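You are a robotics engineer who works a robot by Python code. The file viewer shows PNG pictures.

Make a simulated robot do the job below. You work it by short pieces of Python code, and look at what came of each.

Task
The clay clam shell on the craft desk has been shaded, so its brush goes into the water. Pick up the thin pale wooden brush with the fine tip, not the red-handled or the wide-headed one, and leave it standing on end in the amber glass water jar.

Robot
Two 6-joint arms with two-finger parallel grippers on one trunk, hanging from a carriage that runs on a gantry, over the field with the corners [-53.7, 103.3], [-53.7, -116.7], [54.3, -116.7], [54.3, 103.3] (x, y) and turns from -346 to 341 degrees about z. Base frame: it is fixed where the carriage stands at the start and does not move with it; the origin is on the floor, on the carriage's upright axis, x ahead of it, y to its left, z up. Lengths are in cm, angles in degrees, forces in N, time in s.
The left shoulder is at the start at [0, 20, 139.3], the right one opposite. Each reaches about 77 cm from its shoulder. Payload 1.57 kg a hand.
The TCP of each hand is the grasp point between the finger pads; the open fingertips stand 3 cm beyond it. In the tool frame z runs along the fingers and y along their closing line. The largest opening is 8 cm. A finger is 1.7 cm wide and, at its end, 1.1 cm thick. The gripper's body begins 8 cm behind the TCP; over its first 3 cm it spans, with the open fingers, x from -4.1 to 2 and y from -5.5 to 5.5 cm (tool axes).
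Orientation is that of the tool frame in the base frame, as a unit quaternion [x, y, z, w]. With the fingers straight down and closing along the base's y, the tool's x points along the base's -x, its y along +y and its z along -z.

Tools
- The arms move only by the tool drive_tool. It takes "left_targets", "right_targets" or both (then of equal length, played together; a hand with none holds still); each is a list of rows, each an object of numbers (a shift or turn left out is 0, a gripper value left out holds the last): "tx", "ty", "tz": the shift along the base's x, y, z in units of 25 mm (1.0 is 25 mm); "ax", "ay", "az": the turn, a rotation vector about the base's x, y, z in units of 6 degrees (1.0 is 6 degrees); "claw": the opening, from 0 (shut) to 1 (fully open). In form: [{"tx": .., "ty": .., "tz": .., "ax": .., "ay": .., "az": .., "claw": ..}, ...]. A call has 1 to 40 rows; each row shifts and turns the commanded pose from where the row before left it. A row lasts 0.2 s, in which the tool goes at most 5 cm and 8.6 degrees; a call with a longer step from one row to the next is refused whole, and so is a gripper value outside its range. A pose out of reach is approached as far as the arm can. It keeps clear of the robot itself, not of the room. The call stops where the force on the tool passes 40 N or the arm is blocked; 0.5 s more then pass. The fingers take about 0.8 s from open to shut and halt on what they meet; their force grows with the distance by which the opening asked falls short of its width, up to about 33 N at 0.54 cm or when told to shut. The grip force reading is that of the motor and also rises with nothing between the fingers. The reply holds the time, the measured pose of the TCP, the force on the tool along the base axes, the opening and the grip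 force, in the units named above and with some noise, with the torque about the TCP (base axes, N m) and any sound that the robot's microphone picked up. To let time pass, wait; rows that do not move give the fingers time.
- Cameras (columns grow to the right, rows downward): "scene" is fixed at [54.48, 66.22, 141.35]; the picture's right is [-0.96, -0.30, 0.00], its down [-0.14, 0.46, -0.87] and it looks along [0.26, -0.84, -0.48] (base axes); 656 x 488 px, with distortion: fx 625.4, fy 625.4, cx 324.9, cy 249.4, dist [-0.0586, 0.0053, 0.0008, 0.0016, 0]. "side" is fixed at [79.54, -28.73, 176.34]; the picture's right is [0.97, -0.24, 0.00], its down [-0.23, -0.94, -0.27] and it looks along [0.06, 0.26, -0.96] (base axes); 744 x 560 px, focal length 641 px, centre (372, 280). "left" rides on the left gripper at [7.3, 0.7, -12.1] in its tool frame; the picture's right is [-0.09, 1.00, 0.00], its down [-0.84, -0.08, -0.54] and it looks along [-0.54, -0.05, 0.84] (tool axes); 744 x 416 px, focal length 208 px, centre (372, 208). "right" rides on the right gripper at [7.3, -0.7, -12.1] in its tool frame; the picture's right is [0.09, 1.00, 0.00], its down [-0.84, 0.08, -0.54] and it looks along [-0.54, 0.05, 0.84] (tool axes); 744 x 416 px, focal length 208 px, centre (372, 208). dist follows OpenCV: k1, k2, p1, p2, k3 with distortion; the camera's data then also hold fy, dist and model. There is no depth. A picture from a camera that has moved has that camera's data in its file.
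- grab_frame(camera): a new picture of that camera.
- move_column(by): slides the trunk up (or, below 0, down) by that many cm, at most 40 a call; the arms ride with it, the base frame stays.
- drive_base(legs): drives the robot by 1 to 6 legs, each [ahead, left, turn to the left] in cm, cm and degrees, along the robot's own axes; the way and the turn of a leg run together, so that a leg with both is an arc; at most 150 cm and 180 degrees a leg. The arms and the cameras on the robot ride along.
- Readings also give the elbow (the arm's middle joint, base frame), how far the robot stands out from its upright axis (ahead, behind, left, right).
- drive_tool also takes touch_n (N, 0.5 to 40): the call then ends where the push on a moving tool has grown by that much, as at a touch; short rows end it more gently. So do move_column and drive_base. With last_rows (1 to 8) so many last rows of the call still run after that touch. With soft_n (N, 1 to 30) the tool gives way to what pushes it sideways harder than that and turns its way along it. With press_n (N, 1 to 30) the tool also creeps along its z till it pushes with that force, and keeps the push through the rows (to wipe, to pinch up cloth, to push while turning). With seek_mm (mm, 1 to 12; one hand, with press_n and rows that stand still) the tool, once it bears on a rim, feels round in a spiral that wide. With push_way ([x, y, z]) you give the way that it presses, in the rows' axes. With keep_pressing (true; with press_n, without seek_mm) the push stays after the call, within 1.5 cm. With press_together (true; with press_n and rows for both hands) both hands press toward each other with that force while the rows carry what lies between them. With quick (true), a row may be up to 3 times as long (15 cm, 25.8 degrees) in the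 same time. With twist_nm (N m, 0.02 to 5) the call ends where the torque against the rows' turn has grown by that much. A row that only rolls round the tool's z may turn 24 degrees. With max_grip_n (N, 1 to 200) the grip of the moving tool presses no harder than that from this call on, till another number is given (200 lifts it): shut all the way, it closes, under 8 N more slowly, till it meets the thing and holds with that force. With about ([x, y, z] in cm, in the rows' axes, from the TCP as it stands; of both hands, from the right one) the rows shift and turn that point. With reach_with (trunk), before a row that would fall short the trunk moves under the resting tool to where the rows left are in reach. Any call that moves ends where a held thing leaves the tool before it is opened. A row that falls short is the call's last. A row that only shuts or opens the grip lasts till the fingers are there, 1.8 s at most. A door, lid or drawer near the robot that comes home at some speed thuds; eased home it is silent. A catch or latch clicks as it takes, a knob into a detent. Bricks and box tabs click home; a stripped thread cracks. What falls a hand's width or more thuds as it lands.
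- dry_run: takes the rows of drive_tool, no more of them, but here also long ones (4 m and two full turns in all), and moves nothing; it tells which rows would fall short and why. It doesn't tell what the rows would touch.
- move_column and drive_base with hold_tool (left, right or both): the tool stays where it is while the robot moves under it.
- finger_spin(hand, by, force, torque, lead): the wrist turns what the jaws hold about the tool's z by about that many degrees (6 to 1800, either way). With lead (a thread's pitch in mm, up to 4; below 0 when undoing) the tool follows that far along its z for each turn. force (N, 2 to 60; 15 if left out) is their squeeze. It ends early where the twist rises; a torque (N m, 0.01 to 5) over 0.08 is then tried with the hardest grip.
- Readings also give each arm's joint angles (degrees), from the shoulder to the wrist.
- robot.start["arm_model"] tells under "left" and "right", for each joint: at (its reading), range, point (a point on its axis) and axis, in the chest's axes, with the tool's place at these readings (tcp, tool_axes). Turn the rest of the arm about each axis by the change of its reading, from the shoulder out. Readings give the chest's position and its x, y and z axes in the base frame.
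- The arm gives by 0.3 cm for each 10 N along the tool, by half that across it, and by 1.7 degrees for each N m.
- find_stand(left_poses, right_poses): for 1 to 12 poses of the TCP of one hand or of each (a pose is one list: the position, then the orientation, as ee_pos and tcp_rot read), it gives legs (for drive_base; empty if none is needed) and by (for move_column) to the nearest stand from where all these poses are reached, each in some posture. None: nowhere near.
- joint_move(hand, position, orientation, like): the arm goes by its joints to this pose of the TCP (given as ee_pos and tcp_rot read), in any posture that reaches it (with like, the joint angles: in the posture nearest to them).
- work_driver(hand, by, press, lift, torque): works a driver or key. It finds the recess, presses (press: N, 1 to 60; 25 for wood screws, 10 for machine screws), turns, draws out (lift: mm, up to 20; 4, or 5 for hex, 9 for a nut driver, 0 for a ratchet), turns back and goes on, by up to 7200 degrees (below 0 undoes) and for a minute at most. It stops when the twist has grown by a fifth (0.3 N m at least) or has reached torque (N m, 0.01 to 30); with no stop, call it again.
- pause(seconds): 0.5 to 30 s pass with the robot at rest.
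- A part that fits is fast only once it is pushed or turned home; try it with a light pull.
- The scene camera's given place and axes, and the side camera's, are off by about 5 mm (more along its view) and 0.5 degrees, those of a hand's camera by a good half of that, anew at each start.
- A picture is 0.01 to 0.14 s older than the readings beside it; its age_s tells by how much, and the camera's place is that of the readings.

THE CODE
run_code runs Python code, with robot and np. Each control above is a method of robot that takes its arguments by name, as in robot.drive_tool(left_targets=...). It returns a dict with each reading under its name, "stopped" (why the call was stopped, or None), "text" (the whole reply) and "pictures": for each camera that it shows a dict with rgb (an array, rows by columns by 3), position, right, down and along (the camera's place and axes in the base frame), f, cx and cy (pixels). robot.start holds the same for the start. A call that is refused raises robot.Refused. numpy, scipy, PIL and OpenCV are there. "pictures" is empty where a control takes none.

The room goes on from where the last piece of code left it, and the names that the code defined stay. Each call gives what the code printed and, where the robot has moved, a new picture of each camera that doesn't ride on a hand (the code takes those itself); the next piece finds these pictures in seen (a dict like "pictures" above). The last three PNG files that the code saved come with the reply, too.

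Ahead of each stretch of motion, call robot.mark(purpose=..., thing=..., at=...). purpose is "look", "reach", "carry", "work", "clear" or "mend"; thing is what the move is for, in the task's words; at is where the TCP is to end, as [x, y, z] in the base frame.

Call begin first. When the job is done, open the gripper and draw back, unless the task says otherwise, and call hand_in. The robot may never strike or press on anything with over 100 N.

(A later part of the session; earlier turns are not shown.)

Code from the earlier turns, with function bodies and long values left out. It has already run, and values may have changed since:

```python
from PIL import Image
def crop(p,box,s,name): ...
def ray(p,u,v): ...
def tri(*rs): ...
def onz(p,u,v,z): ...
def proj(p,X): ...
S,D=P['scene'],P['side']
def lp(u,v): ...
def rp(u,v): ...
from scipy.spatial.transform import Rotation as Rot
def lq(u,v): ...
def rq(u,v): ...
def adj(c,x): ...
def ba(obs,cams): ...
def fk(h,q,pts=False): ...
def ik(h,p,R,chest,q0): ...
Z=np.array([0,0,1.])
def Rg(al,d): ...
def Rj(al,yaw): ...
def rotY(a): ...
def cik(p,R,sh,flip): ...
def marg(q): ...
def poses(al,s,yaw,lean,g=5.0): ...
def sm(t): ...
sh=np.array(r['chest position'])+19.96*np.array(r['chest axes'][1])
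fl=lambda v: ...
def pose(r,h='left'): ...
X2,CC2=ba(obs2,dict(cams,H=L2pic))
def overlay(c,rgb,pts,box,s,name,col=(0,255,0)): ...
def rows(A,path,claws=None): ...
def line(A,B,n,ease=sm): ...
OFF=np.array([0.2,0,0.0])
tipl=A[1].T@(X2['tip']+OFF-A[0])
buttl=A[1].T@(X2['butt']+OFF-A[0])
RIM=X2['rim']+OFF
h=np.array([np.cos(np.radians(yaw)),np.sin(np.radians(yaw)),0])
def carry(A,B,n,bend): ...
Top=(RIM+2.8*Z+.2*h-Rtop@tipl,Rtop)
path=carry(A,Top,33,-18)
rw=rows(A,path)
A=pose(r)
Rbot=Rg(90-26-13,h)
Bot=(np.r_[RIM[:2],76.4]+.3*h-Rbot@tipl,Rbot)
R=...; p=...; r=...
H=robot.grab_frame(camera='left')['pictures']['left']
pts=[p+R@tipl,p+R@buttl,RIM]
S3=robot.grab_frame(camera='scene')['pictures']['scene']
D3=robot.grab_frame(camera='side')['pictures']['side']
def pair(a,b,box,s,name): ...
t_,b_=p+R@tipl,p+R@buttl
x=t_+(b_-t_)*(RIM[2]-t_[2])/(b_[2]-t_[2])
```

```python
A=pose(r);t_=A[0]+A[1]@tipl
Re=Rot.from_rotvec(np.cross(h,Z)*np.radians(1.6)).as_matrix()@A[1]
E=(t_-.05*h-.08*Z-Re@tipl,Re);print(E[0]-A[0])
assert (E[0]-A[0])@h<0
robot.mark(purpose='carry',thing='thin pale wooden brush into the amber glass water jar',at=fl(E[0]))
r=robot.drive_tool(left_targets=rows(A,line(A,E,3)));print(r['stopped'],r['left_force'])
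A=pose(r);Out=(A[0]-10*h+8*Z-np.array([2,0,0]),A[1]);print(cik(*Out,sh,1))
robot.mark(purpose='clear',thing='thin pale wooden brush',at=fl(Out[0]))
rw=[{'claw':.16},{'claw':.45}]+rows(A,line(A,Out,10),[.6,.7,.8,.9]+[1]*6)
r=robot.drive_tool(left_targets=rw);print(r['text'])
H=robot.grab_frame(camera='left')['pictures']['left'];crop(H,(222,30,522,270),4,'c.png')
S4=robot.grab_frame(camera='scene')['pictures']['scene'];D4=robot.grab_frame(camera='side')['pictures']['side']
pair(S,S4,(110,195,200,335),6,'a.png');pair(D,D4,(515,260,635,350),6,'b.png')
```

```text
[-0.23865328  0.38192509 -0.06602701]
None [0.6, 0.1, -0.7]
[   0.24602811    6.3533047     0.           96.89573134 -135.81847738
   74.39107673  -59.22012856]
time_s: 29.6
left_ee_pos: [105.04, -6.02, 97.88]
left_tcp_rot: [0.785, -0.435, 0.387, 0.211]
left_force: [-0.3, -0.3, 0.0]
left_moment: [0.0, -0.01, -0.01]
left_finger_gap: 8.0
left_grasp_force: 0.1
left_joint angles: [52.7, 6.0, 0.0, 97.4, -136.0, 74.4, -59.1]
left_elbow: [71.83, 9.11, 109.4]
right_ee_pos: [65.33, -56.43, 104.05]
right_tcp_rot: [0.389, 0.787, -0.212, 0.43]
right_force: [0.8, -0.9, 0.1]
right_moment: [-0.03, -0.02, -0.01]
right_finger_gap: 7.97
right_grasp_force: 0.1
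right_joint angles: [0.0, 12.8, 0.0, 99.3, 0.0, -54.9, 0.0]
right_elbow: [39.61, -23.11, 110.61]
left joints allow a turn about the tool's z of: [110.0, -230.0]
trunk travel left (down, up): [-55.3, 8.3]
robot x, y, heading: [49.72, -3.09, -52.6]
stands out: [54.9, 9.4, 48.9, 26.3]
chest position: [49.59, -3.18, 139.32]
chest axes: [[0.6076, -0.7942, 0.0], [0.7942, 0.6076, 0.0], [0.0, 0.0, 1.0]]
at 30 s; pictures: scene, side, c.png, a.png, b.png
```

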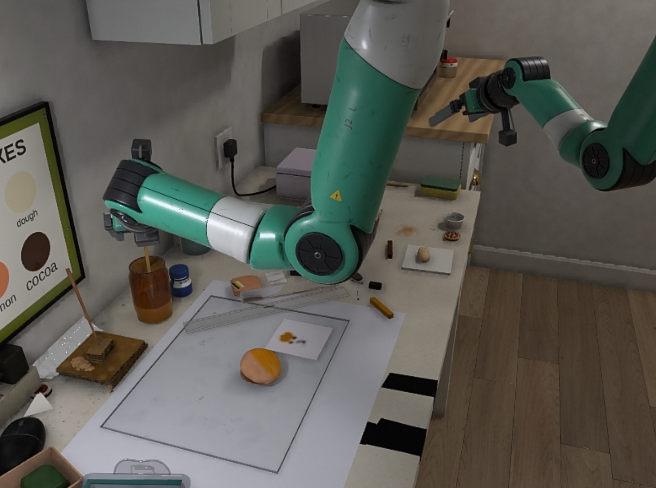

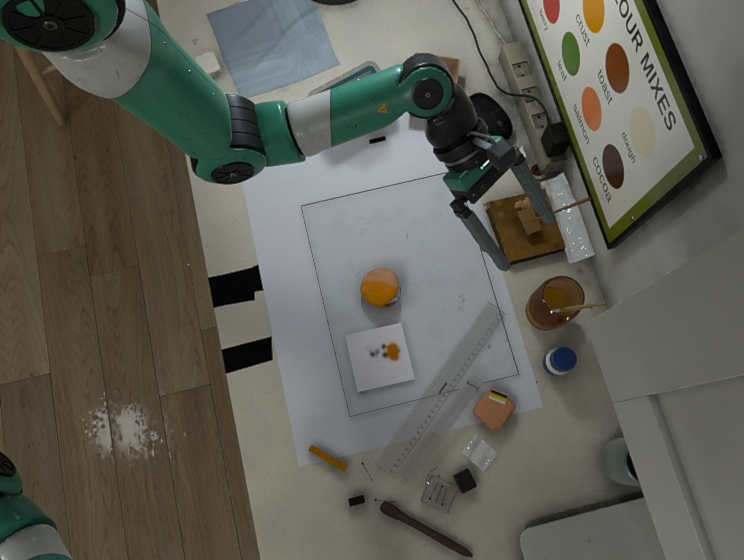

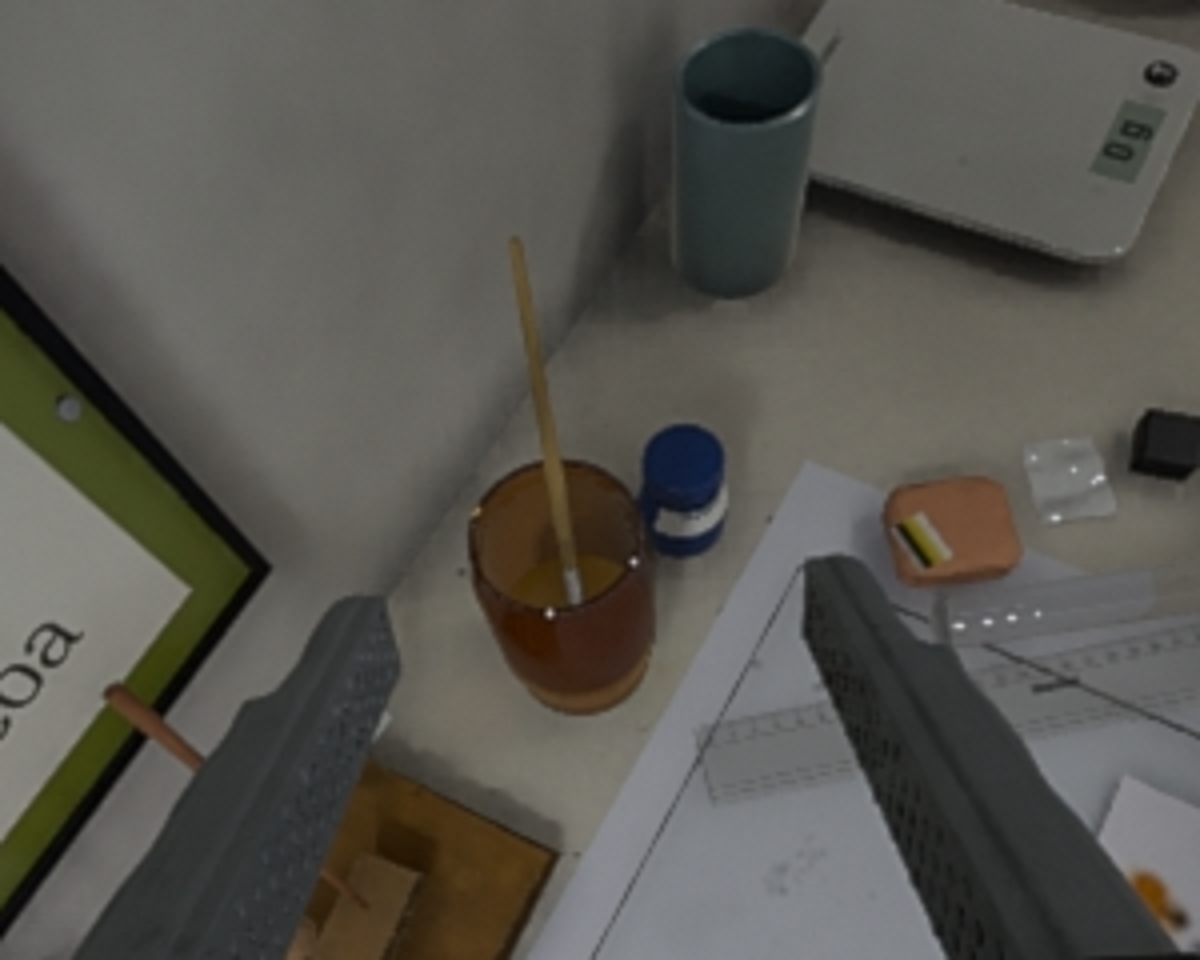

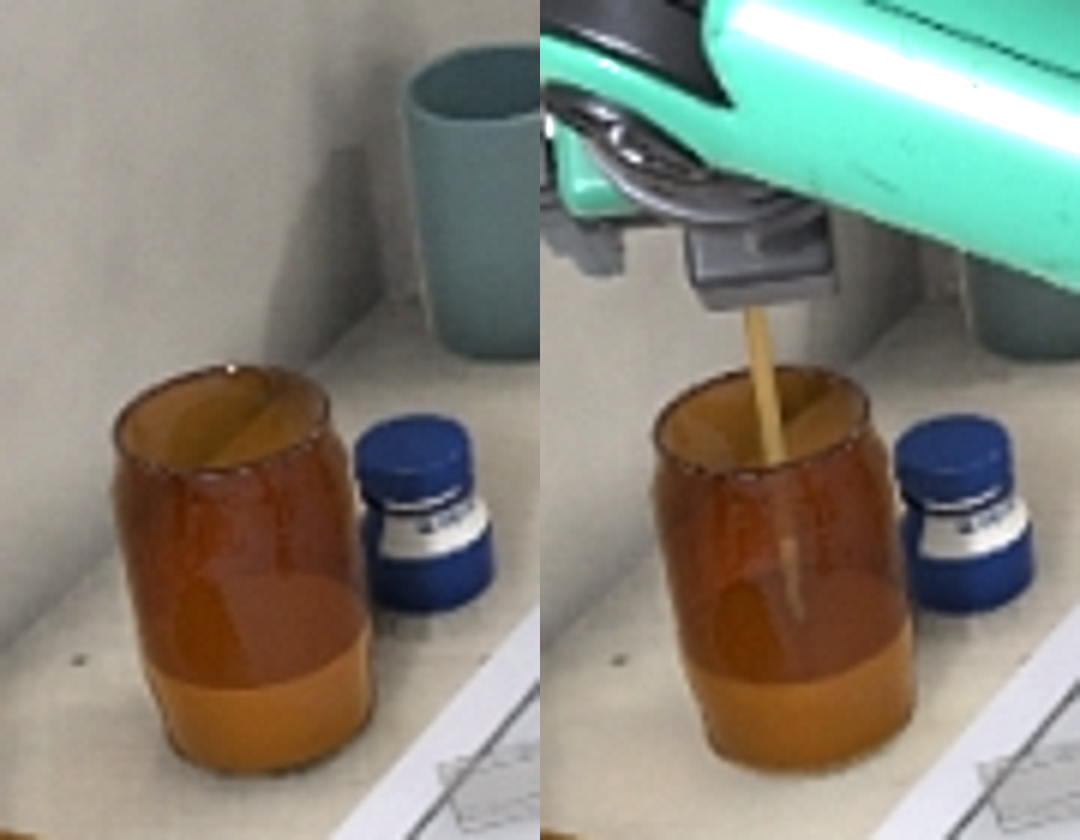

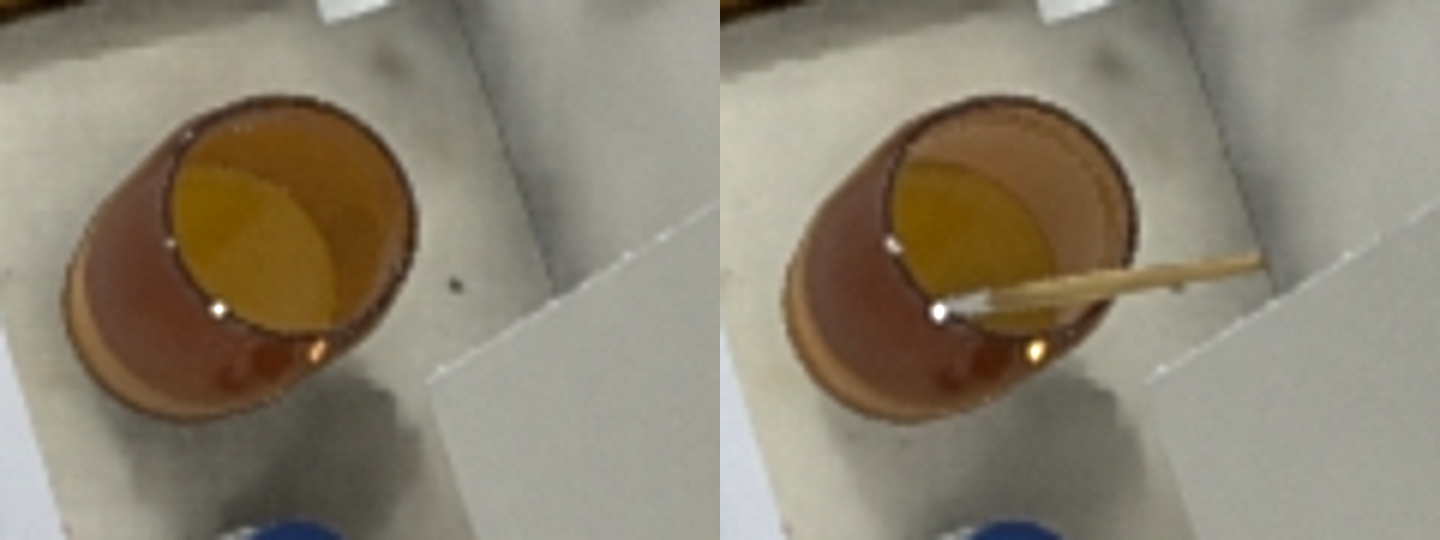

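```python
import time;time.sleep(1.5)
D5=robot.grab_frame(camera='side')['pictures']['side'];pair(D4,D5,(515,260,635,350),6,'b.png')
print('butt',tri(ray(H,222+516/4-.5,30+240/4-.5),ray(CC2['D'],515+(1262-720)/6-.5,260+261/6-.5)))
```

```text
butt (array([114.07, -17.61,  94.32]), [0.19, 0.19])
at 30 s; pictures: b.png
```

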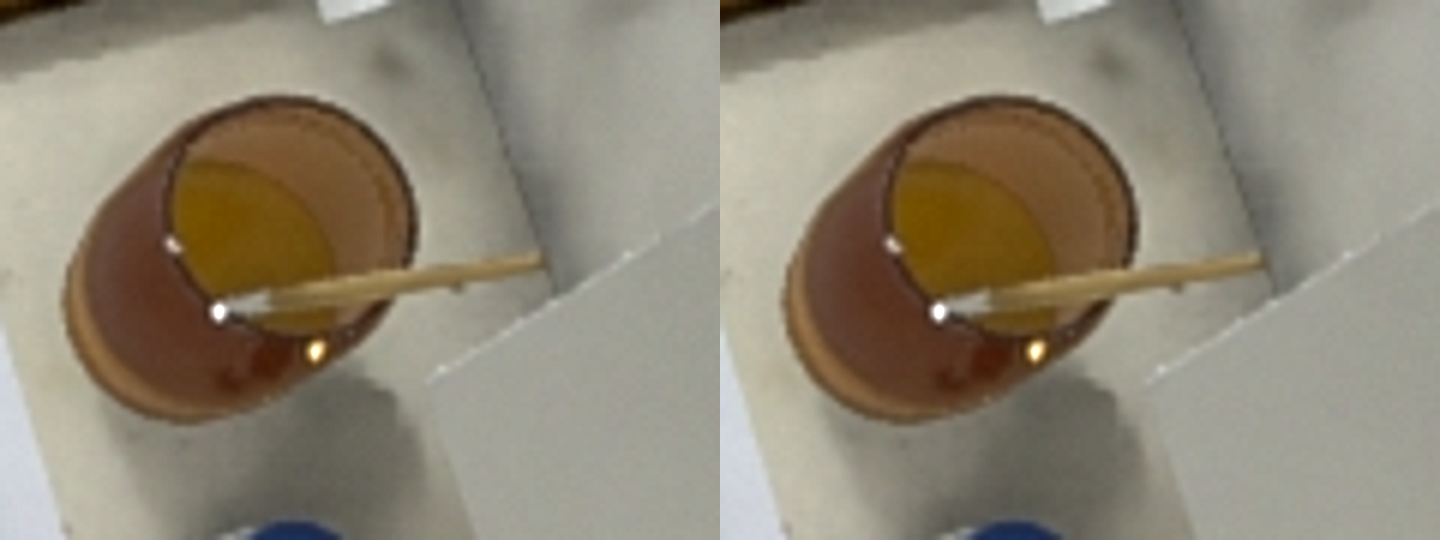

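Request:
hand_in()

```text
Handed in.
```

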